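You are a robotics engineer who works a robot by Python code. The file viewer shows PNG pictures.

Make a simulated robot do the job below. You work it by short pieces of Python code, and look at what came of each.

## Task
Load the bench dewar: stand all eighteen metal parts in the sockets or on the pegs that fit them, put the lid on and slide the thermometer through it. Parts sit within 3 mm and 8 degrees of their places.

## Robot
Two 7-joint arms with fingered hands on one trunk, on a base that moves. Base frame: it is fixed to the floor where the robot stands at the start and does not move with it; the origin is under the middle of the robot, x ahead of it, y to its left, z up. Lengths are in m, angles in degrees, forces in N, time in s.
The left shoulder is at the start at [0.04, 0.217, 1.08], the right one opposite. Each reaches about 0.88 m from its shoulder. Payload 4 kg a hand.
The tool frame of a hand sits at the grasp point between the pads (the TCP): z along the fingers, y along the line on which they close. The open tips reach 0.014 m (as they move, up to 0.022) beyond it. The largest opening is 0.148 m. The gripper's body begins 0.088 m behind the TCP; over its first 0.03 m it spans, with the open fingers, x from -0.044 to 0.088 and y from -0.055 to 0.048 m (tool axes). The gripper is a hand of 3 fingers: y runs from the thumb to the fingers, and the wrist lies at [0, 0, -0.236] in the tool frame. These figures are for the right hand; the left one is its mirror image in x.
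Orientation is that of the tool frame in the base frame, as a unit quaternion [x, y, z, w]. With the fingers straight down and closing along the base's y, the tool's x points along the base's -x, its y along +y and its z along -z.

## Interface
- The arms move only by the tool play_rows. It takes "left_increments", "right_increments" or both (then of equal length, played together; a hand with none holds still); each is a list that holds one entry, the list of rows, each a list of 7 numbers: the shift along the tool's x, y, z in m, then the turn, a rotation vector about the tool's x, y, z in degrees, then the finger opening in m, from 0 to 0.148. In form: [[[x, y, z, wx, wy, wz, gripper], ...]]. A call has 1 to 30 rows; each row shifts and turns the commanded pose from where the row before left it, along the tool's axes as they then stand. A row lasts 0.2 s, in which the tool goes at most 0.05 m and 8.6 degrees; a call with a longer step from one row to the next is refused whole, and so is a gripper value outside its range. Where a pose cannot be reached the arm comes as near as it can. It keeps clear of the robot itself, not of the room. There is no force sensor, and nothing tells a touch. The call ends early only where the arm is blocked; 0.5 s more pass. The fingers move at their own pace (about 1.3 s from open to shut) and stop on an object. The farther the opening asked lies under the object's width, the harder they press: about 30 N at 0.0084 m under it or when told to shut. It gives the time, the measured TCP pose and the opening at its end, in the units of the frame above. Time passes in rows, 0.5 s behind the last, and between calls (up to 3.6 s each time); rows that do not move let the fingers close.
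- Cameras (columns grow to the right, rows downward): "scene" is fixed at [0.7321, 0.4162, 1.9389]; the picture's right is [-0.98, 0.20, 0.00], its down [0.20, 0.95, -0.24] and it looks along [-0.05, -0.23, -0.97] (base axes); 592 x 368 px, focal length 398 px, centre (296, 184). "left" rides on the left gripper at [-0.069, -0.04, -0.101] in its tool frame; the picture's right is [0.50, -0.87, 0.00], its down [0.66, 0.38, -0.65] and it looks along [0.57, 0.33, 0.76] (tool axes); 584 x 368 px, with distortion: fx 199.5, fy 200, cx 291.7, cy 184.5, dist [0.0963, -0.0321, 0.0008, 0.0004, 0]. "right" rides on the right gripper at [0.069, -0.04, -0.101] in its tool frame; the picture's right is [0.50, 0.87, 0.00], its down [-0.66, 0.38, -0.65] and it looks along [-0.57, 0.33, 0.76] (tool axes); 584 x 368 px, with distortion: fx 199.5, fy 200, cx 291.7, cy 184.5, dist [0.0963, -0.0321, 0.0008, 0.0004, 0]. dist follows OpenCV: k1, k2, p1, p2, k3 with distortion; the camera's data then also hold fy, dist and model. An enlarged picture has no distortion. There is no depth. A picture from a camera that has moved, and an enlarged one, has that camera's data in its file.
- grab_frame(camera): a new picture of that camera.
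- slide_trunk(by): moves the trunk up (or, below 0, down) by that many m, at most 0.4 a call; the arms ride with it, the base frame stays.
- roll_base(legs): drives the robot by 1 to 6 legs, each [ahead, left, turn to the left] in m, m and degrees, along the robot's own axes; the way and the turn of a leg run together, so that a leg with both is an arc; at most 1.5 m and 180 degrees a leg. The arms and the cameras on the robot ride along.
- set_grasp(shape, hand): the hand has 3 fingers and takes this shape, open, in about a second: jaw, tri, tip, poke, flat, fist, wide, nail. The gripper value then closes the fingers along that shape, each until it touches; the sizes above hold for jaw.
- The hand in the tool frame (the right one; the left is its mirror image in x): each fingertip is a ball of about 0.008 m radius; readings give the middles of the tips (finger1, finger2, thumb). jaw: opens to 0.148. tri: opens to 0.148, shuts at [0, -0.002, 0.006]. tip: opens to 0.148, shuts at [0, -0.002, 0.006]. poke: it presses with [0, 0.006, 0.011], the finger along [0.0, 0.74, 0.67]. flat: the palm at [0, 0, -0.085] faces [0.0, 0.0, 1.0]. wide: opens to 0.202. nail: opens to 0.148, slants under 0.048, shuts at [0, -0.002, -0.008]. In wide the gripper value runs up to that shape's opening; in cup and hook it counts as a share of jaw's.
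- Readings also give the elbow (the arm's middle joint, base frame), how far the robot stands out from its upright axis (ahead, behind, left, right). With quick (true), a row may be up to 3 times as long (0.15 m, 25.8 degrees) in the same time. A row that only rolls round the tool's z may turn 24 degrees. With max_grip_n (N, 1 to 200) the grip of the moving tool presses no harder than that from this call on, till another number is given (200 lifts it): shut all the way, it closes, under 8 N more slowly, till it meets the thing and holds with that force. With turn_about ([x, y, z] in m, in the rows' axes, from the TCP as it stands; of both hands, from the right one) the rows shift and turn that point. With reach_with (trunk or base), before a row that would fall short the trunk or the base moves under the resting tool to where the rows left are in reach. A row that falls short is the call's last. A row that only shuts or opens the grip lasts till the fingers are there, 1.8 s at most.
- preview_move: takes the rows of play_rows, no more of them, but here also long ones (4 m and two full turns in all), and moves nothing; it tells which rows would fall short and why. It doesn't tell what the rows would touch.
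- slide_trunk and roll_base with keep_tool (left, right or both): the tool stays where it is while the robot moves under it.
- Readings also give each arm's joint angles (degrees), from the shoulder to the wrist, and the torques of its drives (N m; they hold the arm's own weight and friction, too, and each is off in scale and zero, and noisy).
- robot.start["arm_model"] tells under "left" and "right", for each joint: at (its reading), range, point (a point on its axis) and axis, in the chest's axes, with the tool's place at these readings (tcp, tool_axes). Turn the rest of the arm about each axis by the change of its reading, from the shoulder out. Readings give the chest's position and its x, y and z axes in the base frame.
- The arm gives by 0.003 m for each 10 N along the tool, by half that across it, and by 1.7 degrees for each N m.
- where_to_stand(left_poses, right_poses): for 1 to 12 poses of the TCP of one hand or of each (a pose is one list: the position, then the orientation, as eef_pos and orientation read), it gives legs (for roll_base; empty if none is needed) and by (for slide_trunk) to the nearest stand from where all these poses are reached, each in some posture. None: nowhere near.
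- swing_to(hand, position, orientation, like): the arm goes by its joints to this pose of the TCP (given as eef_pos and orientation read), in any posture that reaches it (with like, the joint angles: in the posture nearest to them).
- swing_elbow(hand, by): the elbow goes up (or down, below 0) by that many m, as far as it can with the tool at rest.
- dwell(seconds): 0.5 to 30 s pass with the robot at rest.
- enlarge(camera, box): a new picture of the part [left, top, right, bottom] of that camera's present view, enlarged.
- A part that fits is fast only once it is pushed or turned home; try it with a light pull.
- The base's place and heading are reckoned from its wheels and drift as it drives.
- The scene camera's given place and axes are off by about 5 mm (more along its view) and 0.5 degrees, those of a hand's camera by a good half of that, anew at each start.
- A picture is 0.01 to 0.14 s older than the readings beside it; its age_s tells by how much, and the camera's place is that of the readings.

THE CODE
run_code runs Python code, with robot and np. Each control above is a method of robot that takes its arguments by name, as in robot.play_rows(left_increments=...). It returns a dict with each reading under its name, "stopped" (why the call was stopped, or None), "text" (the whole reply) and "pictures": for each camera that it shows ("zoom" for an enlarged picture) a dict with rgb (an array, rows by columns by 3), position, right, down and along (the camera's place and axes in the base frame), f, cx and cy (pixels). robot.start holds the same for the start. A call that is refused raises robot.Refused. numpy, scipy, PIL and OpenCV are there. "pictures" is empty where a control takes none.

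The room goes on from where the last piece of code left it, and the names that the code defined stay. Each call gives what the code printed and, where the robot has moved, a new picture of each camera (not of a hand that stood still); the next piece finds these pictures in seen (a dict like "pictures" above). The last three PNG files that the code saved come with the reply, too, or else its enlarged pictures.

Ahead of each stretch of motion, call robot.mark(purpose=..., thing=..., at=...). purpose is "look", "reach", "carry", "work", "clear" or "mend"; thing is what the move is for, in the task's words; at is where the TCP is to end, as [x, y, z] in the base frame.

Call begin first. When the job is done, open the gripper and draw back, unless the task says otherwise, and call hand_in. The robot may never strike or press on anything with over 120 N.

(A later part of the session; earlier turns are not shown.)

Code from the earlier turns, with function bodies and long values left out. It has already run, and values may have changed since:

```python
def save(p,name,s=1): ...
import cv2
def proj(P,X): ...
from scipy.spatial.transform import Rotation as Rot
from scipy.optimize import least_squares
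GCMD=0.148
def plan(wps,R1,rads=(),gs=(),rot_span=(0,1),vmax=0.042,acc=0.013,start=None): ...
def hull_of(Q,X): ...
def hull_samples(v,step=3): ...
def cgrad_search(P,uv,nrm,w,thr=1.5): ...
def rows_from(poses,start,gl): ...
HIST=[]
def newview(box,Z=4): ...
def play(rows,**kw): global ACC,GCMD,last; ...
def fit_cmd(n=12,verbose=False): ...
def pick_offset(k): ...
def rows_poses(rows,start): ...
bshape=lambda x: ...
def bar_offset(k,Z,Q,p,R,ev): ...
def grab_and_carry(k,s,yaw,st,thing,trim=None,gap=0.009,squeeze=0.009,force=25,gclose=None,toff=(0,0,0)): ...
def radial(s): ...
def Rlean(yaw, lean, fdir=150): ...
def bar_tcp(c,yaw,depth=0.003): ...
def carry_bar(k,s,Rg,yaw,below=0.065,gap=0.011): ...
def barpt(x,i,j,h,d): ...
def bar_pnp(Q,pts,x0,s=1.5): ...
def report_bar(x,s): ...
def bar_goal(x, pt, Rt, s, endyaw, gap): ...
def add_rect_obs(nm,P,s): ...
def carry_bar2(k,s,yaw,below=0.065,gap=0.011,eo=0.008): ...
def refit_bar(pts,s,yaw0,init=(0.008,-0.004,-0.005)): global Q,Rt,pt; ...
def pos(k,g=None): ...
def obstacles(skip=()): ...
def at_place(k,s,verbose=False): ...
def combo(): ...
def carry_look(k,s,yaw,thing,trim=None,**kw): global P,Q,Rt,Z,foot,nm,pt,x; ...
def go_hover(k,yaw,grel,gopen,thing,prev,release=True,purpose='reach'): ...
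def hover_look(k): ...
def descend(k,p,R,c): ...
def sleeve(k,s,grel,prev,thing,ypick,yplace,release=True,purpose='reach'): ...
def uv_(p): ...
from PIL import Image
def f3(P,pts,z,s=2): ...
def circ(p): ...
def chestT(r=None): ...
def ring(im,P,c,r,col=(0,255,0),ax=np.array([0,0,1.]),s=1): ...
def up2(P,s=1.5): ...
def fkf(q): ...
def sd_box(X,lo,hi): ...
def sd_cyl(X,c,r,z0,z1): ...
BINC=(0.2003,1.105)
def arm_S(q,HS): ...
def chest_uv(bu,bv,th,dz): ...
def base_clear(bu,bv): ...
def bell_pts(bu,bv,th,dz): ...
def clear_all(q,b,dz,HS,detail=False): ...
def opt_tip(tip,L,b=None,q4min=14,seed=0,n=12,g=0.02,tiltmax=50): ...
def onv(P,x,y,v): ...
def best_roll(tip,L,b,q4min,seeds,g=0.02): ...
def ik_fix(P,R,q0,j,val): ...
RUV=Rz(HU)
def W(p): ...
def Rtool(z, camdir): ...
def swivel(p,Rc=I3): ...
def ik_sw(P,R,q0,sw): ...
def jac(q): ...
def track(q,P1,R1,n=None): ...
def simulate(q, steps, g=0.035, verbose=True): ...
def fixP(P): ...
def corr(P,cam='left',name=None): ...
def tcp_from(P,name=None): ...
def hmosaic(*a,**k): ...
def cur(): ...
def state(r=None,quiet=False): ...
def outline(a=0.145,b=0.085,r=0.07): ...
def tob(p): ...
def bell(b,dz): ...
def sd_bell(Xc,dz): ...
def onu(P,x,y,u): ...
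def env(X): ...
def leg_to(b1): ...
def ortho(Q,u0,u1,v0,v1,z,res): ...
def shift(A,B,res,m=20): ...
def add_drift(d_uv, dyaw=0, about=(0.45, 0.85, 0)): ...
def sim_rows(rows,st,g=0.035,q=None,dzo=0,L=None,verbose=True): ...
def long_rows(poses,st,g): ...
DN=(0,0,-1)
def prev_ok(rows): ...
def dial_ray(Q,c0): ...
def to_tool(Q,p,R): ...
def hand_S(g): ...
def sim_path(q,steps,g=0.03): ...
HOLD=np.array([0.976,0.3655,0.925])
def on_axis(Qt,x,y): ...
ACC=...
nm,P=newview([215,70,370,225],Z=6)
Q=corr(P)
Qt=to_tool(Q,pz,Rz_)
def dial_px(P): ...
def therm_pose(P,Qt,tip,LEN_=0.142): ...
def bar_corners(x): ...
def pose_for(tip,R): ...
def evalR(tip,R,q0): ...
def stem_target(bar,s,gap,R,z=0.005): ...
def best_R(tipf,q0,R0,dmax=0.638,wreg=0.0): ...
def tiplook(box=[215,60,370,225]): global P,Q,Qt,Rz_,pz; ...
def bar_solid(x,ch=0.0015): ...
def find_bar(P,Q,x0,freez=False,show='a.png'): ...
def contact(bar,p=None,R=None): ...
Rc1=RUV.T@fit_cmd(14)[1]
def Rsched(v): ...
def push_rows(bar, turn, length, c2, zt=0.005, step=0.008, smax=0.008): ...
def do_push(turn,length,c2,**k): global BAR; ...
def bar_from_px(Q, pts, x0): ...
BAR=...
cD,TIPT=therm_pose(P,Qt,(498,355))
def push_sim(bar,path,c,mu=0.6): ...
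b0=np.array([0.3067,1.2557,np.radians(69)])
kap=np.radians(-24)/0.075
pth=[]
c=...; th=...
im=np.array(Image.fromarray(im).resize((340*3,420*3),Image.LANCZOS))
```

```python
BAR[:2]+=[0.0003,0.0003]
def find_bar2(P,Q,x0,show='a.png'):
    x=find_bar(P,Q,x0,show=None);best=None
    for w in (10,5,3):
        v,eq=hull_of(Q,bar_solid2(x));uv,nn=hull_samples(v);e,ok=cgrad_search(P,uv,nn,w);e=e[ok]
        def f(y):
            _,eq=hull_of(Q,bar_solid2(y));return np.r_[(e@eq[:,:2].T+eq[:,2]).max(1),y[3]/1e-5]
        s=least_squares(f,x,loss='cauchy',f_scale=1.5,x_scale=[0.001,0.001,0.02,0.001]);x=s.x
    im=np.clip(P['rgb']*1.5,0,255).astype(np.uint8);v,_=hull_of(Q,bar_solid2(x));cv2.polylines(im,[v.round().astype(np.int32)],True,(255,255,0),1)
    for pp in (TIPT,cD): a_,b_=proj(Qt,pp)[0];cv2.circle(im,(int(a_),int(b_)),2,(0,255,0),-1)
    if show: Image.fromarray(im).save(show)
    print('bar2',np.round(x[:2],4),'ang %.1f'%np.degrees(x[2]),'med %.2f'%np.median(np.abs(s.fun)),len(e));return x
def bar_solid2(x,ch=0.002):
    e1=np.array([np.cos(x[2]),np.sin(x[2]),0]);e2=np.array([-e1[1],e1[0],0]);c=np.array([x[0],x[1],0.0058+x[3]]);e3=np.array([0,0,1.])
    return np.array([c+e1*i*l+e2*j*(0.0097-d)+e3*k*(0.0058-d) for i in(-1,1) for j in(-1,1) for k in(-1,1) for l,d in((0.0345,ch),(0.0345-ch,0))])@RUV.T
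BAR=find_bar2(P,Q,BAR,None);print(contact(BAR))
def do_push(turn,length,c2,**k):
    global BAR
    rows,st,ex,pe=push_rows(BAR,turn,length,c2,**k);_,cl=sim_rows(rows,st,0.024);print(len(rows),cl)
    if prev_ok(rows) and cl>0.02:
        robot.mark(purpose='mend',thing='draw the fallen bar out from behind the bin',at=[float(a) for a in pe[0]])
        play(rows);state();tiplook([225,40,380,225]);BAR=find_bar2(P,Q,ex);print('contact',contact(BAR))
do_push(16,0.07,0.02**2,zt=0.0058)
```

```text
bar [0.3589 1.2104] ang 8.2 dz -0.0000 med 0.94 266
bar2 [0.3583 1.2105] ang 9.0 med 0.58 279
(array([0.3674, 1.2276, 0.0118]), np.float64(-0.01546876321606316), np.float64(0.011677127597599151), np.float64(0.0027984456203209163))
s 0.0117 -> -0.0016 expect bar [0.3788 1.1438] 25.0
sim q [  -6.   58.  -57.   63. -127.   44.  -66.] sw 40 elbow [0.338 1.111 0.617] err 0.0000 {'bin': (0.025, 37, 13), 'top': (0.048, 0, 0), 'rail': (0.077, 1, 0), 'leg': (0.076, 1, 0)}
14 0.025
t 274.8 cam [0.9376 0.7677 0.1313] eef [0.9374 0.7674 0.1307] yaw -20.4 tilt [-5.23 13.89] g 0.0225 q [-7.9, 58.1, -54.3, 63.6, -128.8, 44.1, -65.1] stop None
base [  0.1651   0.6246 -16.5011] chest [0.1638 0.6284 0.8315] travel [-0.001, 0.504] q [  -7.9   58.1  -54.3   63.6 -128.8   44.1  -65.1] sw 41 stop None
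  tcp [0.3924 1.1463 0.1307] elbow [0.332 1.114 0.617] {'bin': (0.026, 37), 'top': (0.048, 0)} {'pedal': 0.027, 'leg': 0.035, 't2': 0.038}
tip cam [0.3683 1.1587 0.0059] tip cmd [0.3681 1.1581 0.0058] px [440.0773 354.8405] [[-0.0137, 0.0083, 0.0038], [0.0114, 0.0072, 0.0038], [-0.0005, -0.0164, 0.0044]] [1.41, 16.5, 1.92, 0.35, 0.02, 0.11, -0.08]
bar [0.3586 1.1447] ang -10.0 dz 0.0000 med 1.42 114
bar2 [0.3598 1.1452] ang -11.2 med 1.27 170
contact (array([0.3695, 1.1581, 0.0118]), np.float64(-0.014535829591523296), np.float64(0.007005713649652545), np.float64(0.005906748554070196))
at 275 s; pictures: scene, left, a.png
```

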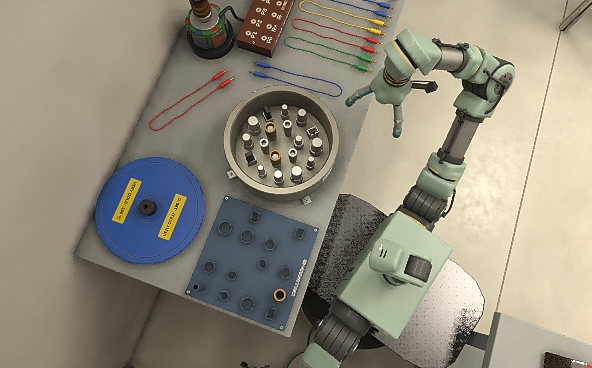

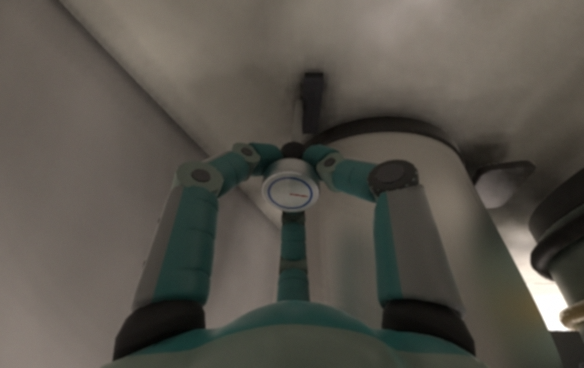

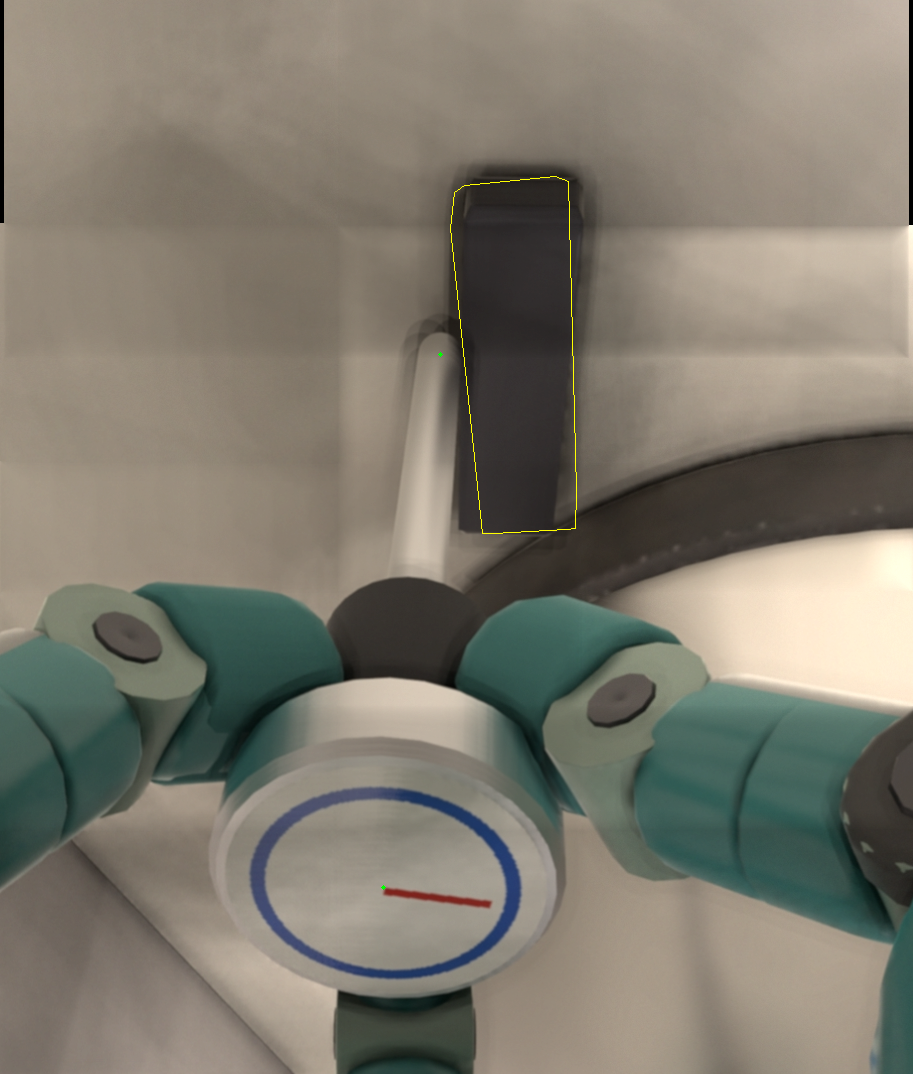

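```python
BAR=bar_from_px(Q,[((463,222),(0.0325,0.0097,0.0116)),((582,220),(0.0325,-0.0097,0.0116)),((460,530),(-0.0325,0.0097,0.0116)),((553,527),(-0.0325,-0.0097,0.0116))],BAR)
cD,TIPT=therm_pose(P,Qt,(440,348));print(BAR,np.degrees(BAR[2]),TIPT,contact(BAR))
def gap_bin(x):
    X=bar_corners(np.r_[x[:3],0])[:,:2];return np.linalg.norm(X-BINC,axis=1).min()-0.126
print('gap',gap_bin(BAR), 'foot ring seen at',[round(float(np.hypot(*(p[:2]-BINC))),4) for p in f3(Q,[(500,556),(600,497),(750,452),(900,433)],0,1)])
def frame(bar):
    e1=np.array([np.cos(bar[2]),np.sin(bar[2])]);return e1,np.array([e1[1],-e1[0]])
e1,n=frame(BAR)
for s in (-0.008,-0.012,-0.016,-0.02):
  for ang in (-85,-72,-60):
    for mu in (0.4,0.8):
        p0=BAR[:2]+e1*s-n*0.0131;d=np.array([np.cos(np.radians(ang)),np.sin(np.radians(ang))]);x=BAR[:3].copy();g=1;out=[]
        for k in range(10):
            x=push_sim(x,[p0+d*0.005*k,p0+d*0.005*(k+1)],0.02,mu);g=min(g,gap_bin(x))
            if k in (5,9): out.append((np.round(x[:2],3).tolist(),round(np.degrees(x[2]))))
        print(s,ang,mu,out,'gap %.4f'%g)
```

```text
[-0. -2. -1.  1.  1. -2.  1.  4.]
ring r 0.01291 sd 0.00034 axis off fingers [-0.5  0.3  0. ]
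[ 0.3603  1.1463 -0.2994  0.    ] -17.15241747645532 [-0.0019 -0.0093  0.1279] (array([0.3707, 1.1578, 0.0118]), np.float64(-0.014081208549381517), np.float64(0.006570324632595594), np.float64(0.00569736296854878))
gap 0.004608465697525793 foot ring seen at [0.1265, 0.1273, 0.1262, 0.1259]
-0.008 -85 0.4 [([0.365, 1.118], -4), ([0.369, 1.099], 8)] gap 0.0019
-0.008 -85 0.8 [([0.366, 1.118], -3), ([0.37, 1.1], 10)] gap 0.0025
-0.008 -72 0.4 [([0.363, 1.12], -17), ([0.363, 1.103], -27)] gap 0.0016
-0.008 -72 0.8 [([0.37, 1.118], -15), ([0.377, 1.099], -13)] gap 0.0046
-0.008 -60 0.4 [([0.362, 1.125], -25), ([0.36, 1.118], -39)] gap 0.0021
-0.008 -60 0.8 [([0.369, 1.122], -25), ([0.37, 1.11], -37)] gap 0.0050
-0.012 -85 0.4 [([0.366, 1.121], 7), ([0.37, 1.105], 28)] gap 0.0024
-0.012 -85 0.8 [([0.368, 1.121], 8), ([0.372, 1.106], 31)] gap 0.0034
-0.012 -72 0.4 [([0.366, 1.12], -6), ([0.372, 1.101], -4)] gap 0.0023
-0.012 -72 0.8 [([0.372, 1.12], -3), ([0.381, 1.104], 11)] gap 0.0046
-0.012 -60 0.4 [([0.364, 1.124], -16), ([0.364, 1.112], -29)] gap 0.0022
-0.012 -60 0.8 [([0.371, 1.122], -15), ([0.377, 1.105], -20)] gap 0.0046
-0.016 -85 0.4 [([0.367, 1.124], 15), ([0.37, 1.111], 41)] gap 0.0025
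-0.016 -85 0.8 [([0.369, 1.125], 15), ([0.371, 1.113], 42)] gap 0.0040
-0.016 -72 0.4 [([0.368, 1.123], 4), ([0.376, 1.106], 18)] gap 0.0025
-0.016 -72 0.8 [([0.373, 1.123], 5), ([0.381, 1.11], 26)] gap 0.0044
-0.016 -60 0.4 [([0.365, 1.124], -7), ([0.369, 1.108], -15)] gap 0.0024
-0.016 -60 0.8 [([0.372, 1.123], -7), ([0.383, 1.107], -2)] gap 0.0044
-0.02 -85 0.4 [([0.366, 1.127], 19), ([0.369, 1.117], 46)] gap 0.0026
-0.02 -85 0.8 [([0.369, 1.128], 18), ([0.37, 1.118], 46)] gap 0.0041
-0.02 -72 0.4 [([0.368, 1.126], 11), ([0.376, 1.111], 32)] gap 0.0026
-0.02 -72 0.8 [([0.373, 1.126], 10), ([0.38, 1.115], 35)] gap 0.0042
-0.02 -60 0.4 [([0.366, 1.126], 1), ([0.374, 1.108], 2)] gap 0.0026
-0.02 -60 0.8 [([0.373, 1.126], 0), ([0.385, 1.111], 13)] gap 0.0042
at 275 s; pictures: none, as the robot has not moved
```

```python
def Rtilt(zu,zv):
    z=np.array([zu,zv,0.]);z[2]=-np.sqrt(1-z@z);a=np.cross(Rc1[:,2],z);return Rot.from_rotvec(a/max(np.linalg.norm(a),1e-9)*np.arcsin(np.linalg.norm(a))).as_matrix()@Rc1
def stroke(bar,s,ang,length,tA,tB,zt=0.0058,step=0.008,curve=0):
    st=fit_cmd(14);a0,n0,s0,z0=contact(bar);err=np.r_[a0[:2]-contact(bar,*st)[0][:2],0]*0.5;e1,n=frame(bar);t0=(RUV.T@st[1])[:2,2];tA=np.array(tA);tB=np.array(tB)
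    def tcp(a,t):
        R=Rtilt(*t);ax=R@(TIPT-cD);tt=np.r_[a[:2],0.0118]+ax*(zt-0.0118)/ax[2];return W(tt-R@TIPT-err),RUV@R
    poses=[];nr=int(np.ceil(abs(s-s0)/0.012))
    if abs(s-s0)>0.0012:
        poses.append(tcp(bar[:2]+e1*s0+n*(n0-0.003),t0))
        for k in range(1,nr+1): poses.append(tcp(bar[:2]+e1*(s0+(s-s0)*k/nr)+n*(n0-0.003),t0+(tA-t0)*k/nr))
        poses+=[tcp(bar[:2]+e1*s+n*(n0-g),tA) for g in (0.002,0.0005)]
    else: tA=t0
    p=bar[:2]+e1*s+n*n0;N=int(np.ceil(length/step))+2;w=np.minimum(np.minimum(np.arange(1,N+1),np.arange(N,0,-1)),3.0);w=w/w.sum()*length;pth=[p];cs=0
    for ds in w:
        a=np.radians(ang+curve*(cs+ds/2)/length);p=p+np.array([np.cos(a),np.sin(a)])*ds;cs+=ds;pth.append(p);poses.append(tcp(p,tA+(tB-tA)*cs/length))
    ex=np.r_[push_sim(bar,[q_+n*(-0.0131-n0) for q_ in pth],0.02),0];print('expect',np.round(ex[:2],3),round(np.degrees(ex[2])))
    return rows_from(poses,st,[GCMD]*len(poses)),st,ex,poses[-1]
def do_stroke(*a,go=True,**k):
    global BAR
    rows,st,ex,pe=stroke(BAR,*a,**k);_,cl=sim_rows(rows,st,0.024);print(len(rows),cl)
    if go and prev_ok(rows) and cl>0.02:
        robot.mark(purpose='mend',thing='draw the fallen bar out from behind the bin',at=[float(a) for a in pe[0]])
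        play(rows);state();tiplook([225,40,380,225]);BAR=find_bar2(P,Q,ex);print('contact',contact(BAR))
do_stroke(-0.019,-72,0.05,(-0.36,0.10),(-0.34,0.10))
```

```text
expect [0.379 1.112] 32
sim q [   0.   54.  -58.   57. -122.   56.  -77.] sw 49 elbow [0.357 1.089 0.599] err 0.0000 {'bin': (0.026, 37, 0), 'top': (0.048, 0, 0)}
15 0.026
t 278.5 cam [0.9283 0.7372 0.1286] eef [0.9262 0.7352 0.1278] yaw -18.3 tilt [-13.43  15.13] g 0.0233 q [0.1, 55.0, -58.4, 58.5, -121.6, 54.9, -75.3] stop None
base [  0.1651   0.6246 -16.5011] chest [0.1639 0.6282 0.8315] travel [-0.001, 0.504] q [   0.1   55.   -58.4   58.5 -121.6   54.9  -75.3] sw 48 stop None
  tcp [0.3999 1.113  0.1278] elbow [0.359 1.092 0.603] {'bin': (0.033, 37), 'top': (0.048, 0)} {'pedal': 0.027, 'leg': 0.035, 't2': 0.038}
tip cam [0.3609 1.1202 0.0068] tip cmd [0.3599 1.1179 0.0059] px [440. 348.] [[-0.0137, 0.0083, 0.0038], [0.0134, 0.0065, 0.0037], [-0.0005, -0.0164, 0.0044]] [3.73, 14.79, 2.09, -0.36, 0.1, 0.2, -0.12]
bar [0.3615 1.1073] ang 3.3 dz -0.0000 med 0.35 226
bar2 [0.361  1.1071] ang 3.6 med 0.66 253
contact (array([0.3626, 1.1201, 0.0118]), np.float64(-0.012802937046021924), np.float64(0.0023797751671035413), np.float64(0.006794925764253099))
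at 278 s; pictures: scene, left, a.png
```

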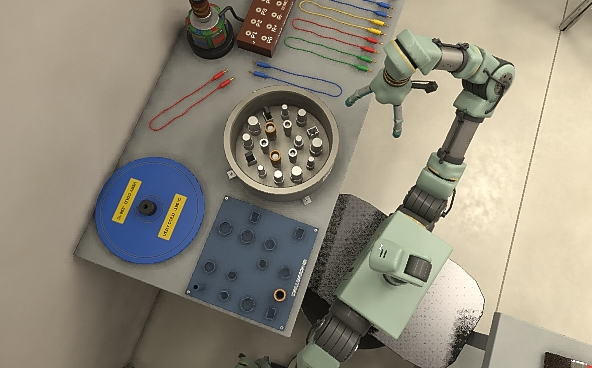

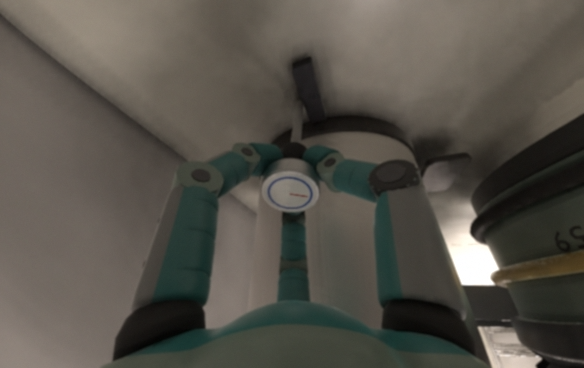

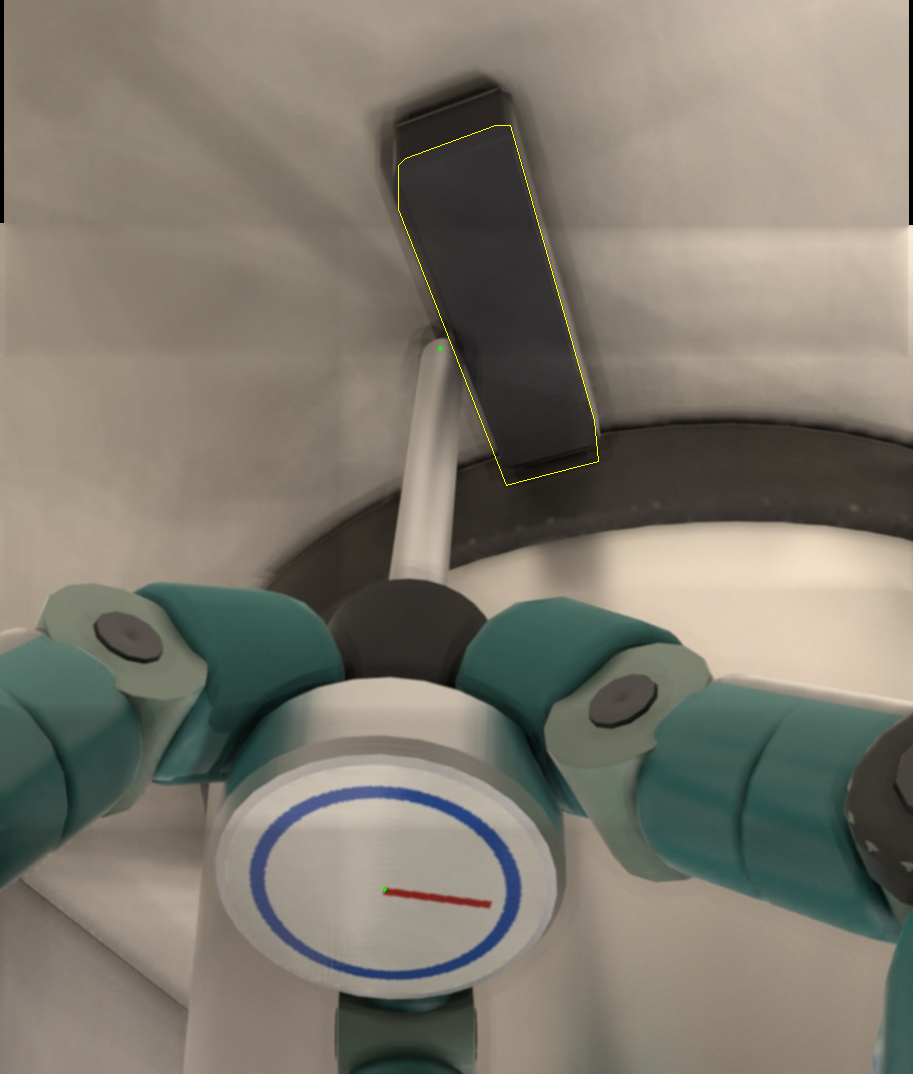

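```python
BAR=bar_from_px(Q,[((398,167),(0.0325,0.0097,0.0116)),((509,127),(0.0325,-0.0097,0.0116)),((501,474),(-0.0325,0.0097,0.0116)),((595,450),(-0.0325,-0.0097,0.0116))],BAR)
cD,TIPT=therm_pose(P,Qt,(440,353));print(BAR,np.degrees(BAR[2]),TIPT,contact(BAR),gap_bin(BAR))
b0=np.array([0.3603,1.1463,-0.2994]);e1,n=frame(b0);p0=b0[:2]-e1*0.019-n*0.0131;d=np.array([np.cos(np.radians(-72)),np.sin(np.radians(-72))])
for mu in (0.1,0.2,0.3):
  for ds in (0,0.003):
    x=push_sim(b0,[p0+e1*ds+d*0.005*k for k in range(11)],0.02,mu);print(mu,ds,np.round(x[:2],3),round(np.degrees(x[2])))
q,bb,dz=state(quiet=True);c,Rc=chest_uv(*bb,dz);HSp=hand_S(0.034)
for v in (1.06,1.03,1.0,0.97):
    row=[]
    for u in (0.37,0.40,0.43,0.46):
        o_=[]
        for cam in (-30,30,90):
            R=Rtool(DN,cam);o=track(q,Rc.T@(np.array([u,v,0.014])-c),Rc.T@R,n=12);qq=o[-1][0];o_.append('%3.0f'%(clear_all(qq,bb,dz,HSp)[0].min()*1000))
        row.append('u%.2f '%u+'/'.join(o_)+' q4 %2.0f'%qq[3])
    print(v,' | '.join(row))
```

```text
[-3.  5.  6.  6. -2. -9. -1. -9.]
ring r 0.01296 sd 0.00036 axis off fingers [-1.   0.7  0.1]
[0.3667 1.1065 0.0385 0.    ] 2.205223476520153 [-0.001  -0.0088  0.1281] (array([0.3616, 1.1203, 0.0118]), np.float64(-0.013973570270548836), np.float64(-0.004593122910070454), np.float64(0.006960185418357939)) 0.005479206003253911
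0.1 0 [0.369 1.106] 18
0.1 0.003 [0.364 1.103] 2
0.2 0 [0.372 1.107] 23
0.2 0.003 [0.369 1.103] 8
0.3 0 [0.374 1.109] 27
0.3 0.003 [0.373 1.105] 13
1.06 u0.37 -25/-28/-30 q4 28 | u0.40   1/ -1/ -2 q4 19 | u0.43  26/ 31/ 24 q4  7 | u0.46  48/ 20/ 33 q4 14
1.03 u0.37 -17/-22/-26 q4 38 | u0.40   3/ -3/ -9 q4 33 | u0.43  26/ 22/ 20 q4 25 | u0.46  30/ 42/ 37 q4 15
1.0 u0.37 -10/-18/-26 q4 44 | u0.40   8/ -0/ -8 q4 40 | u0.43  30/ 23/ 18 q4 35 | u0.46  48/ 48/ 44 q4 25
0.97 u0.37  -5/-14/-18 q4 49 | u0.40  15/  6/ -0 q4 45 | u0.43  36/ 26/ 16 q4 41 | u0.46  47/ 47/ 39 q4 34
at 278 s; pictures: none, as the robot has not moved
```

```python
_ps=push_sim
def push_sim(bar,path,c,mu=0.15): return _ps(bar,path,c,mu)
GOAL=np.array([0.445,0.985])
def choose(bar,length,wang=0.0008):
    e1,n=frame(bar);a0=np.degrees(bar[2])-90;best=[]
    for s in np.arange(-0.02,0.0201,0.002):
        for da in (-10,0,10):
            for cv in (-40,-20,0,20,40):
                J=0;o=[]
                for ds,mu in ((-0.001,0.15),(0.001,0.15),(0.003,0.2)):
                    p=bar[:2]+e1*(s+ds)-n*0.0131;pth=[p]
                    for k in range(5): a=np.radians(a0+da+cv*(k+0.5)/5);p=p+np.array([np.cos(a),np.sin(a)])*length/5;pth.append(p)
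                    x=push_sim(bar,pth,0.02,mu);d=GOAL-x[:2];ea=(np.degrees(x[2])-90-np.degrees(np.arctan2(d[1],d[0]))+180)%360-180
                    J+=np.linalg.norm(d)+wang*np.hypot(ea,8)*min(1,np.linalg.norm(d)/0.05);o.append((np.round(x[:2],3).tolist(),round(np.degrees(x[2]))))
                best.append((J,s,a0+da,cv,o))
    best.sort(key=lambda a:a[0]);print(best[0]);return best[0]
_,s,ang,cv,_=choose(BAR,0.055)
do_stroke(s,ang,0.055,(-0.34,0.10),(-0.30,0.06),curve=cv)
```

```text
(np.float64(0.3158903903405996), np.float64(-0.010000000000000009), np.float64(-77.79477652347985), 20, [([0.39, 1.065], 51), ([0.39, 1.061], 38), ([0.39, 1.059], 26)])
expect [0.39  1.063] 46
sim q [   0.   55.  -58.   65. -126.   55.  -68.] sw 52 elbow [0.358 1.091 0.602] err 0.0000 {'bin': (0.028, 37, 1), 'top': (0.048, 0, 0)}
13 0.028
t 281.7 cam [0.9114 0.6924 0.1306] eef [0.913  0.6905 0.1294] yaw -18.3 tilt [-12.74  12.19] g 0.023 q [0.4, 55.3, -58.7, 66.3, -126.1, 54.8, -66.8] stop None
base [  0.1651   0.6246 -16.5011] chest [0.1639 0.6281 0.8315] travel [-0.001, 0.504] q [   0.4   55.3  -58.7   66.3 -126.1   54.8  -66.8] sw 52 stop None
  tcp [0.4122 1.0681 0.1294] elbow [0.359 1.091 0.606] {'bin': (0.043, 37), 'top': (0.048, 0)} {'pedal': 0.027, 'leg': 0.035, 't2': 0.038}
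tip cam [0.374  1.0687 0.0073] tip cmd [0.3749 1.0682 0.0059] px [440. 353.] [[-0.0137, 0.0083, 0.0038], [0.0134, 0.0065, 0.0037], [-0.0005, -0.0164, 0.0044]] [4.07, 13.6, 2.25, 0.59, 0.03, 0.2, -0.08]
bar [0.3828 1.056 ] ang 17.9 dz 0.0000 med 0.58 285
bar2 [0.3814 1.0553] ang 17.5 med 0.48 280
contact (array([0.3754, 1.0687, 0.0118]), np.float64(-0.014630831700693934), np.float64(-0.0016905916362417478), np.float64(0.0073349857588857065))
at 282 s; pictures: scene, left, a.png
```

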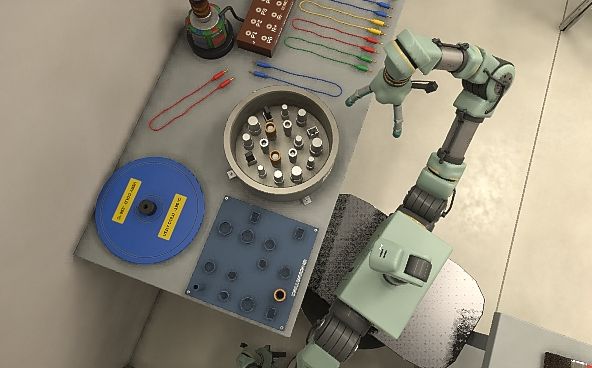

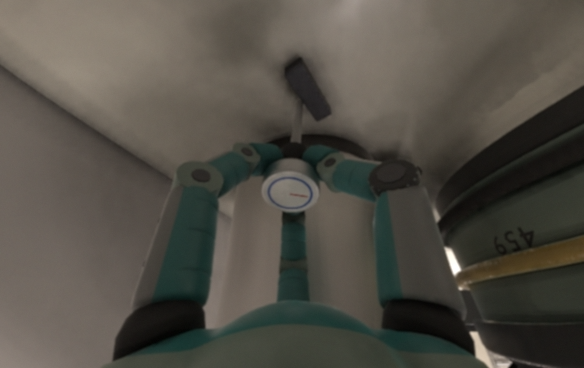

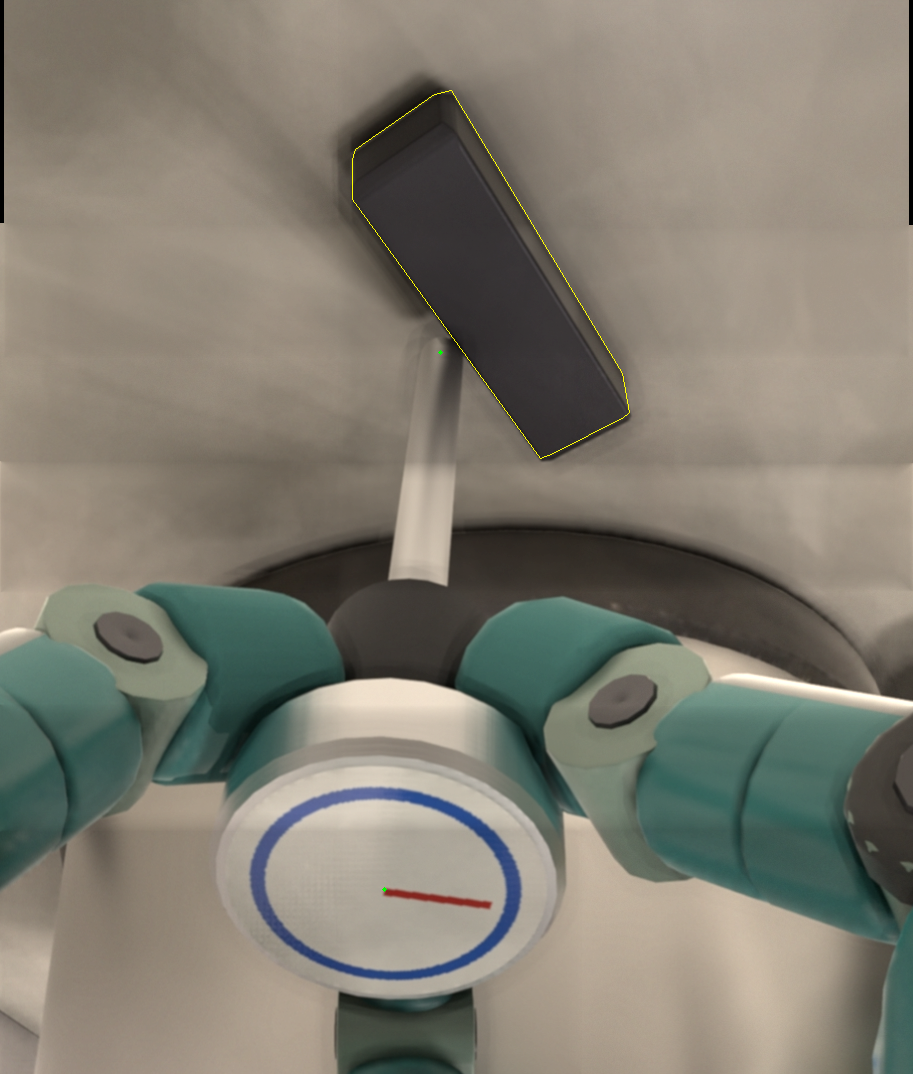

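```python
def choose(bar,length,wang=0.0008,dss=((0.002,0.1),(0.004,0.1),(0.006,0.15))):
    e1,n=frame(bar);a0=np.degrees(bar[2])-90;best=[]
    for s in np.arange(-0.022,0.0201,0.002):
        for da in (-10,0,10):
            for cv in (-40,-20,0,20,40):
                J=0;o=[]
                for ds,mu in dss:
                    p=bar[:2]+e1*(s+ds)-n*0.0131;pth=[p]
                    for k in range(5): a=np.radians(a0+da+cv*(k+0.5)/5);p=p+np.array([np.cos(a),np.sin(a)])*length/5;pth.append(p)
                    x=push_sim(bar,pth,0.02,mu);d=GOAL-x[:2];ea=(np.degrees(x[2])-90-np.degrees(np.arctan2(d[1],d[0]))+180)%360-180
                    J+=np.linalg.norm(d)+wang*np.hypot(ea,8)*min(1,np.linalg.norm(d)/0.05);o.append((np.round(x[:2],3).tolist(),round(np.degrees(x[2]))))
                best.append((J,s,a0+da,cv,o))
    best.sort(key=lambda a:a[0]);print(best[0]);return best[0]
_,s,ang,cv,_=choose(BAR,0.055)
do_stroke(s,ang,0.055,(-0.30,0.06),(-0.24,0.03),curve=cv,zt=0.0045)
```

```text
(np.float64(0.16621327696132193), np.float64(-0.01199999999999999), np.float64(-62.51891410525697), 20, [([0.415, 1.018], 57), ([0.414, 1.014], 41), ([0.412, 1.011], 28)])
expect [0.414 1.024] 72
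sim q [   1.   54.  -58.   72. -131.   54.  -60.] sw 57 elbow [0.359 1.089 0.599] err 0.0000 {'bin': (0.031, 37, 1), 'top': (0.048, 0, 0)}
13 0.031
t 285.0 cam [0.9022 0.6485 0.1301] eef [0.9026 0.6471 0.1297] yaw -18.5 tilt [-10.69   8.86] g 0.023 q [0.8, 54.6, -58.6, 72.5, -132.3, 53.8, -58.2] stop None
base [  0.1651   0.6246 -16.5011] chest [0.1639 0.6281 0.8315] travel [-0.001, 0.504] q [   0.8   54.6  -58.6   72.5 -132.3   53.8  -58.2] sw 56 stop None
  tcp [0.4262 1.0257 0.1297] elbow [0.361 1.09  0.6  ] {'bin': (0.064, 37), 'top': (0.048, 0)} {'pedal': 0.027, 'leg': 0.035, 't2': 0.038}
tip cam [0.3973 1.0226 0.0048] tip cmd [0.3978 1.0218 0.0045] px [440. 353.] [[-0.0137, 0.0083, 0.0038], [0.0134, 0.0065, 0.0037], [-0.0005, -0.0164, 0.0044]] [4.75, 13.82, 2.86, 0.82, 0.0, 0.04, -0.12]
bar [0.4171 1.019 ] ang 60.5 dz -0.0000 med 1.11 194
bar2 [0.4175 1.0195] ang 60.1 med 0.20 288
contact (array([0.3989, 1.0228, 0.0118]), np.float64(-0.01783532106575097), np.float64(-0.006364448420165622), np.float64(0.004816348359904937))
at 285 s; pictures: scene, left, a.png
```

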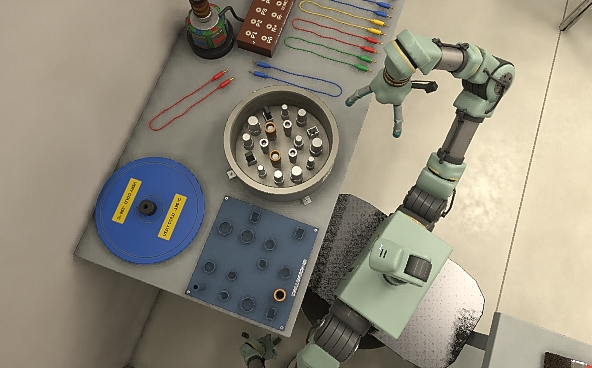

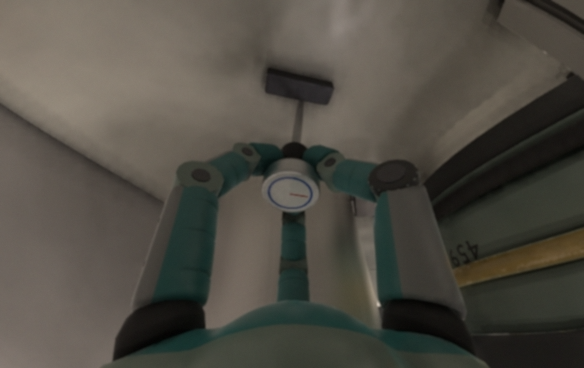

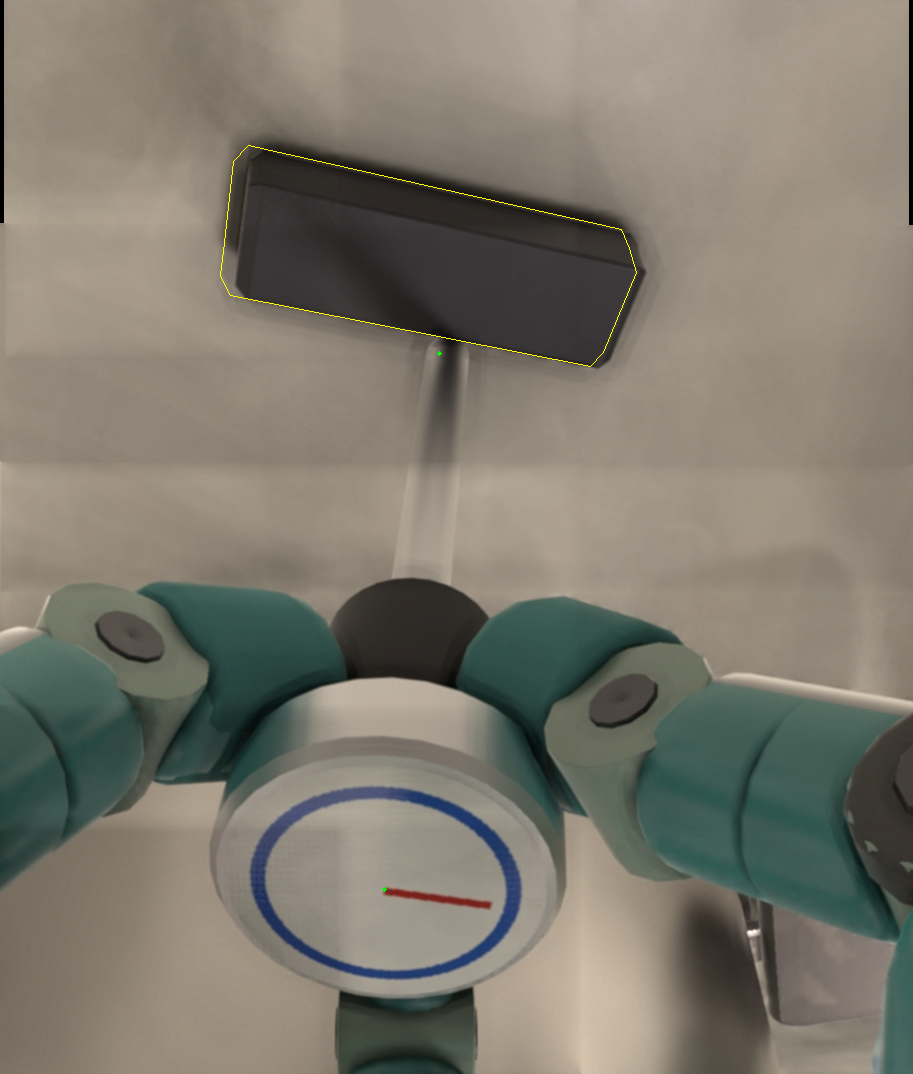

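```python
BAR[:2]-=0.002*frame(BAR)[0];print(contact(BAR))
do_stroke(0.002,-39,0.04,(-0.24,0.03),(-0.18,0.02),curve=-12,zt=0.002)
```

```text
(array([0.3989, 1.0228, 0.0118]), np.float64(-0.017835321065751013), np.float64(-0.004364448420165541), np.float64(0.004816348359904937))
expect [0.447 0.994] 66
sim q [   2.   53.  -58.   73. -135.   53.  -56.] sw 61 elbow [0.364 1.083 0.595] err 0.0000 {'bin': (0.06, 37, 0), 'top': (0.048, 0, 0), 'rail': (0.079, 1, 6), 'leg': (0.079, 1, 6)}
11 0.048
t 287.8 cam [0.9099 0.6166 0.1286] eef [0.9096 0.6162 0.1291] yaw -19.0 tilt [-8.34  6.54] g 0.0229 q [2.3, 53.5, -58.2, 73.9, -135.8, 53.2, -55.1] stop None
base [  0.1651   0.6246 -16.5011] chest [0.164  0.628  0.8315] travel [-0.001, 0.504] q [   2.3   53.5  -58.2   73.9 -135.8   53.2  -55.1] sw 61 stop None
  tcp [0.4485 1.0031 0.1291] elbow [0.365 1.083 0.595] {'top': (0.048, 0), 'rail': (0.079, 1), 'leg': (0.079, 1)} {'pedal': 0.027, 'leg': 0.035, 't2': 0.038}
tip cam [0.4278 0.9979 0.002 ] tip cmd [0.4288 0.9991 0.0021] px [440. 353.] [[-0.0137, 0.0083, 0.0038], [0.0134, 0.0065, 0.0037], [-0.0005, -0.0164, 0.0044]] [4.46, 13.69, 2.85, 1.61, 0.02, -0.01, -0.13]
bar [0.4464 0.9912] ang 59.4 dz -0.0000 med 0.72 188
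bar2 [0.4466 0.9915] ang 59.3 med 0.74 207
contact (array([0.4295, 0.9984, 0.0118]), np.float64(-0.0182426847331051), np.float64(-0.0027777925992968013), np.float64(0.0020039861378768342))
at 288 s; pictures: scene, left, a.png
```

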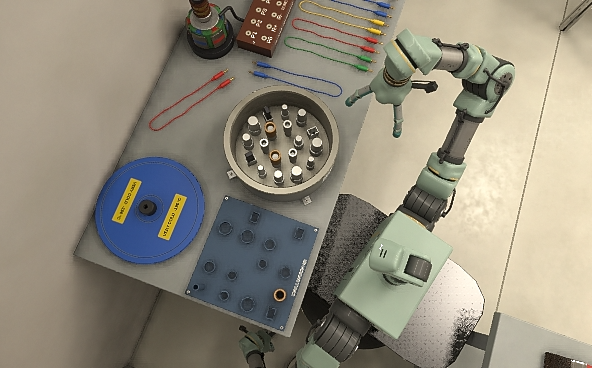

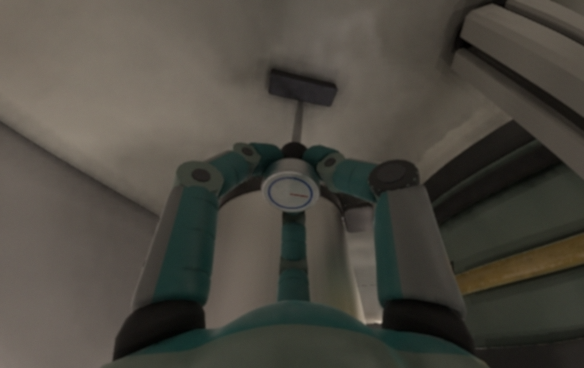

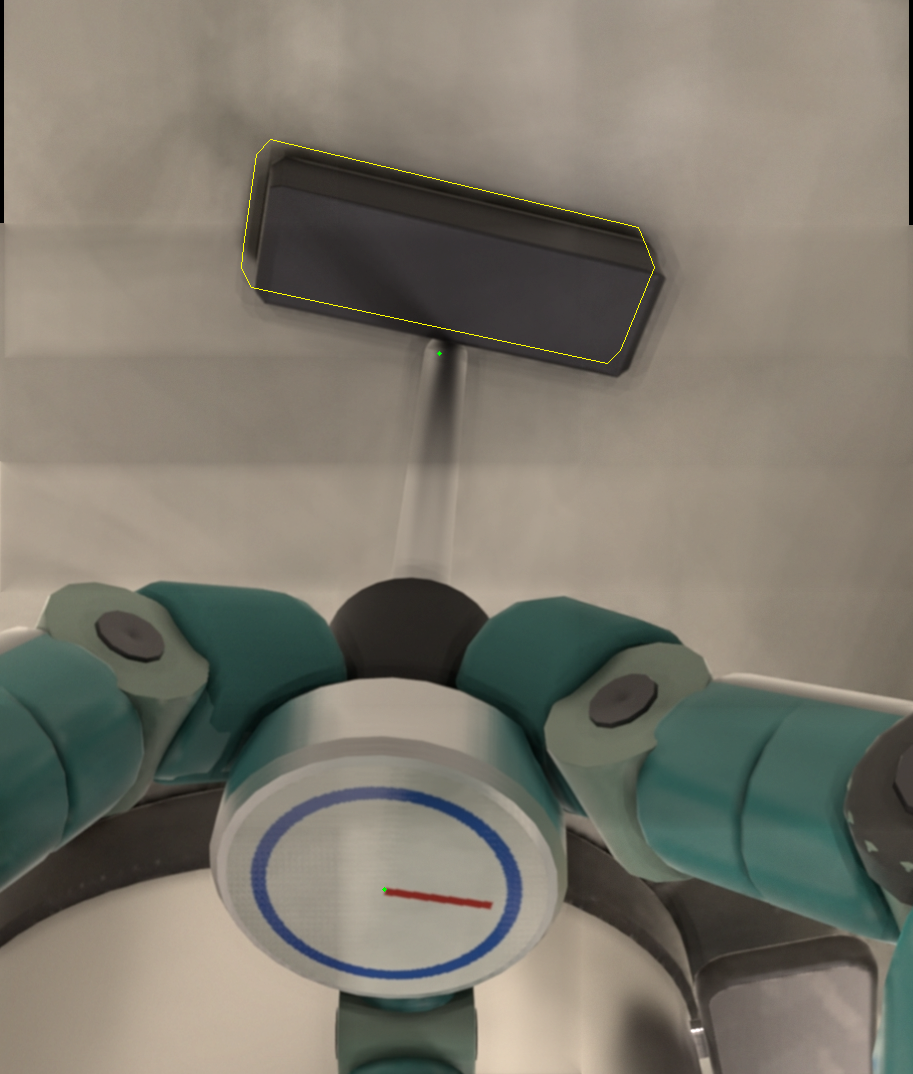

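```python
BAR=bar_from_px(Q,[((277,186),(0.0325,-0.0097,0.0116)),((654,272),(-0.0325,-0.0097,0.0116)),((268,303),(0.0325,0.0097,0.0116)),((619,376),(-0.0325,0.0097,0.0116))],BAR);print(BAR,np.degrees(BAR[2]))
cD,TIPT=therm_pose(P,Qt,(446,352));print(cD,TIPT)
def R_upright(R0,ax_tool):
    a=R0@ax_tool;a/=np.linalg.norm(a);c=np.cross(a,[0,0,-1.]);return Rot.from_rotvec(c/max(np.linalg.norm(c),1e-9)*np.arcsin(np.linalg.norm(c))).as_matrix()@R0
q,bb,dz=state();p0=uv_(cur()[0])+[0,0,0.05];R0_=RUV.T@cur()[1];HU_=uv_(HOLD)
for cam in (30,60,90,130):
  Rh=R_upright(Rtool(DN,cam),TIPT-cD);ph=HU_+[0,0,0.009]-Rh@TIPT
  for mid in [(0.53,1.13),(0.56,1.17)]:
    steps=[(p0,R0_,-0.2),((0.49,1.07,0.32),R0_,-0.2),((*mid,0.55),Rtool((-0.25,0.15,-1),-10),-0.2),((*mid,0.75),Rtool((-0.25,0.15,-1),0),-0.2),((0.56,1.12,0.95),Rtool((-0.1,0.05,-1),cam/2),-0.2),((0.60,0.98,1.07),Rh,-0.2),(ph+[0,0,0.006],Rh,-0.2),(ph,Rh,-0.2),(ph-[0,0,0.075],Rh,-0.2)]
    qq,w,log=sim_path(q,steps);print(cam,mid,w,log[3],log[-3:])
```

```text
[ 3.  2.  4. -0. -5.  0. -2. -1.]
[0.4436 0.9904 1.0454 0.    ] 59.89538448280807
ring r 0.01295 sd 0.00034 axis off fingers [-0.7  0.6  0.1]
[-0.001   0.0015 -0.0135] [-0.0006 -0.0099  0.1281]
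base [  0.1651   0.6246 -16.5011] chest [0.164  0.628  0.8315] travel [-0.001, 0.504] q [   2.3   53.5  -58.2   73.9 -135.8   53.2  -55.1] sw 61 stop None
  tcp [0.4485 1.0031 0.1291] elbow [0.365 1.083 0.595] {'top': (0.048, 0), 'rail': (0.079, 1), 'leg': (0.079, 1)} {'pedal': 0.027, 'leg': 0.035, 't2': 0.038}
30 (0.53, 1.13) {'top': 0.037, 'rail': 0.079, 'leg': 0.079} ([14, 124, -34, 107, -96, 99, -75], 56, np.float64(0.0)) [([-23, 146, 45, 65, -115, 163, -66], 67, np.float64(0.017)), ([-23, 146, 47, 67, -116, 163, -64], 67, np.float64(0.009)), ([-34, 135, 66, 84, -118, 155, -41], 83, np.float64(0.0))]
30 (0.56, 1.17) {'top': 0.037, 'rail': 0.079, 'leg': 0.079} ([12, 118, -30, 95, -103, 107, -85], 60, np.float64(0.0)) [([-23, 146, 45, 65, -115, 163, -66], 67, np.float64(0.017)), ([-23, 146, 47, 67, -116, 163, -64], 67, np.float64(0.009)), ([-34, 135, 66, 84, -118, 155, -41], 83, np.float64(0.0))]
60 (0.53, 1.13) {'top': 0.037, 'rail': 0.079, 'leg': 0.079} ([14, 124, -34, 107, -96, 99, -75], 56, np.float64(0.0)) [([-23, 146, 45, 64, -113, 163, -36], 67, np.float64(0.013)), ([-24, 146, 47, 66, -114, 163, -34], 68, np.float64(0.004)), ([-35, 134, 66, 83, -116, 154, -10], 84, np.float64(0.0))]
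60 (0.56, 1.17) {'top': 0.037, 'rail': 0.079, 'leg': 0.079} ([12, 118, -30, 95, -103, 107, -85], 60, np.float64(0.0)) [([-23, 146, 45, 64, -113, 163, -36], 67, np.float64(0.013)), ([-24, 146, 47, 66, -114, 163, -34], 68, np.float64(0.004)), ([-35, 134, 66, 83, -116, 154, -10], 84, np.float64(0.0))]
90 (0.53, 1.13) {'top': 0.037, 'rail': 0.079, 'leg': 0.079} ([14, 124, -34, 107, -96, 99, -75], 56, np.float64(0.0)) [([-23, 146, 47, 64, -111, 161, -3], 68, np.float64(0.003)), ([-24, 145, 49, 66, -111, 160, 0], 69, np.float64(0.0)), ([-34, 133, 65, 84, -111, 149, 23], 85, np.float64(0.0))]
90 (0.56, 1.17) {'top': 0.037, 'rail': 0.079, 'leg': 0.079} ([12, 118, -30, 95, -103, 107, -85], 60, np.float64(0.0)) [([-23, 146, 47, 64, -111, 161, -3], 68, np.float64(0.003)), ([-24, 145, 49, 66, -111, 160, 0], 69, np.float64(0.0)), ([-34, 133, 65, 84, -111, 149, 23], 85, np.float64(0.0))]
130 (0.53, 1.13) {'top': 0.037, 'rail': 0.079, 'leg': 0.079} ([14, 124, -34, 107, -96, 99, -75], 56, np.float64(0.0)) [([-20, 146, 42, 67, -98, 149, 47], 66, np.float64(0.001)), ([-20, 145, 44, 68, -98, 147, 49], 67, np.float64(0.0)), ([-26, 134, 53, 86, -96, 134, 70], 77, np.float64(0.0))]
130 (0.56, 1.17) {'top': 0.037, 'rail': 0.079, 'leg': 0.079} ([12, 118, -30, 95, -103, 107, -85], 60, np.float64(0.0)) [([-20, 146, 42, 67, -98, 149, 47], 66, np.float64(0.001)), ([-20, 145, 44, 68, -98, 147, 49], 67, np.float64(0.0)), ([-26, 134, 53, 86, -96, 134, 70], 77, np.float64(0.0))]
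at 288 s; pictures: none, as the robot has not moved
```

```python
def reset_hist():
    global ACC
    HIST.clear();ACC=np.eye(4);p,R,g=cur();pc,Rc_=tcp_from(robot.grab_frame(camera='left')['pictures']['left']);HIST.append((ACC.copy(),pc,Rc_,p,R))
Rh=R_upright(Rtool(DN,130),TIPT-cD);ph=HU_+[0,0,0.010]-Rh@TIPT
robot.mark(purpose='mend',thing='put the thermometer back in its holder',at=[float(a) for a in W(ph)])
last=robot.slide_trunk(by=0.051);state();reset_hist()
st=fit_cmd(14)
rows,tr=plan([W((0.50,1.08,0.36)),W((0.55,1.16,0.62)),W((0.56,1.14,0.93)),W((0.60,0.99,ph[2]+0.008)),W(ph)],RUV@Rh,rads=[0.1,0.12,0.1,0.06],rot_span=(0.33,0.93),start=st,vmax=0.048,acc=0.012)
_,cl=sim_rows(rows,st,0.024,L=0.128);print(len(rows),cl,prev_ok(rows[:30]))
tips=np.array([uv_(p+R@TIPT) for p,R,_ in rows_poses(rows,st)]);print(np.round(tips[-40::3],3))
```

```text
base [  0.1652   0.6245 -16.5011] chest [0.1636 0.6281 0.8797] travel [-0.052, 0.453] q [   1.3   53.2  -56.5   74.1 -136.5   54.   -55.8] sw 62 stop None
  tcp [0.4489 1.0031 0.1767] elbow [0.362 1.081 0.641] {'top': (0.038, 1)} {'pedal': 0.027, 'leg': 0.035, 't2': 0.038}
sim q [-19. 146.  41.  68. -95. 146.  49.] sw 64 elbow [0.431 0.969 1.17 ] err 0.0001 {'top': (0.038, 1, 0), 'rail': (0.08, 1, 0), 'leg': (0.08, 1, 0)}
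33 0.038 True
[[0.571 1.08  0.849]
 [0.576 1.065 0.867]
 [0.581 1.047 0.884]
 [0.587 1.028 0.902]
 [0.593 1.007 0.919]
 [0.6   0.98  0.933]
 [0.608 0.948 0.939]
 [0.616 0.918 0.939]
 [0.622 0.892 0.938]
 [0.627 0.869 0.937]
 [0.631 0.852 0.936]
 [0.634 0.839 0.936]
 [0.636 0.83  0.935]
 [0.637 0.825 0.935]]
at 289 s; pictures: scene, right, left
```

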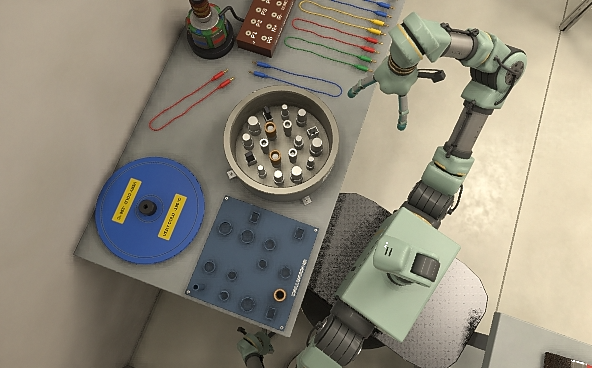

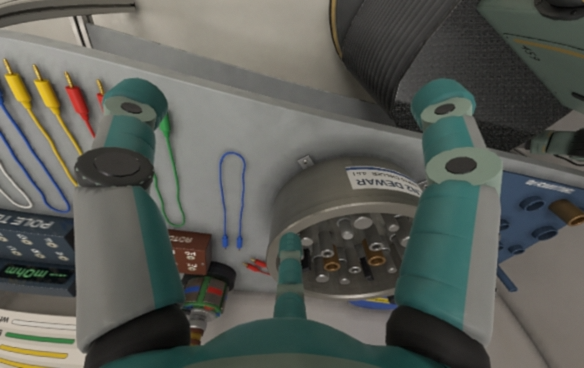

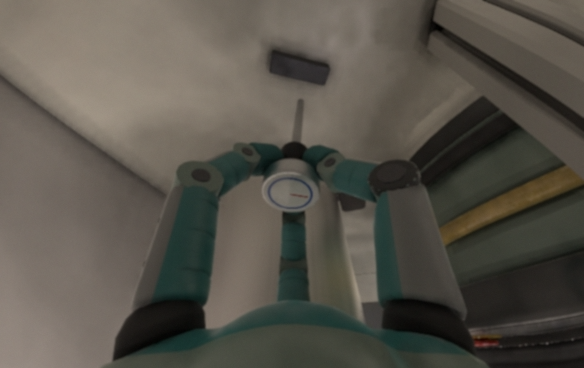

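```python
Qa=Q;tiplook([225,30,380,225]);Image.fromarray(np.clip(P['rgb'][:560]*1.5,0,255).astype(np.uint8)).save('b.png');Qb2,Pb2,Qtb2=Q,P,Qt
st=fit_cmd(14)
rows,tr=plan([W((0.50,1.08,0.36)),W((0.55,1.16,0.62)),W((0.56,1.14,0.94)),W((0.60,0.99,ph[2]+0.010)),W(ph+[0,0,0.002])],RUV@Rh,rads=[0.1,0.12,0.1,0.06],rot_span=(0.12,0.94),start=st,vmax=0.0495,acc=0.0135)
_,cl=sim_rows(rows,st,0.024,L=0.128);print(len(rows),cl)
if len(rows)<=30 and prev_ok(rows) and cl>0.03:
    play(rows);state();nm,P=newview([225,30,380,225],Z=6);save(P,'a.png');Q=corr(P);pz,Rz_=tcp_from(P);Qt=to_tool(Q,pz,Rz_)
```

```text
tip cam [0.4287 0.9973 0.0523] tip cmd [0.4284 0.9967 0.0512] px [446.     406.2629] [[-0.0137, 0.0083, 0.0038], [0.0134, 0.0065, 0.0037], [-0.0005, -0.0164, 0.0044]] [3.81, 14.32, 2.86, 1.92, -0.12, 0.22, -0.04]
sim q [-19. 146.  42.  68. -96. 147.  48.] sw 65 elbow [0.432 0.968 1.17 ] err 0.0002 {'top': (0.038, 1, 0), 'rail': (0.08, 1, 0), 'leg': (0.08, 1, 0), 'wall': (0.066, 62, 16)}
29 0.038
t 296.5 cam [0.9722 0.3658 1.0647] eef [0.9711 0.3664 1.0642] yaw 128.3 tilt [-3.29 -2.76] g 0.0228 q [-16.2, 146.6, 38.2, 70.6, -90.5, 142.3, 51.7] stop None
base [  0.1651   0.6246 -16.5011] chest [0.1641 0.6268 0.8818] travel [-0.052, 0.453] q [-16.2 146.6  38.2  70.6 -90.5 142.3  51.7] sw 62 stop None
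  tcp [0.6324 0.8232 1.0642] elbow [0.419 0.968 1.178] {'top': (0.051, 0)} {'pedal': 0.027, 'leg': 0.035, 't2': 0.038}
at 297 s; pictures: scene, left, b.png, a.png
```

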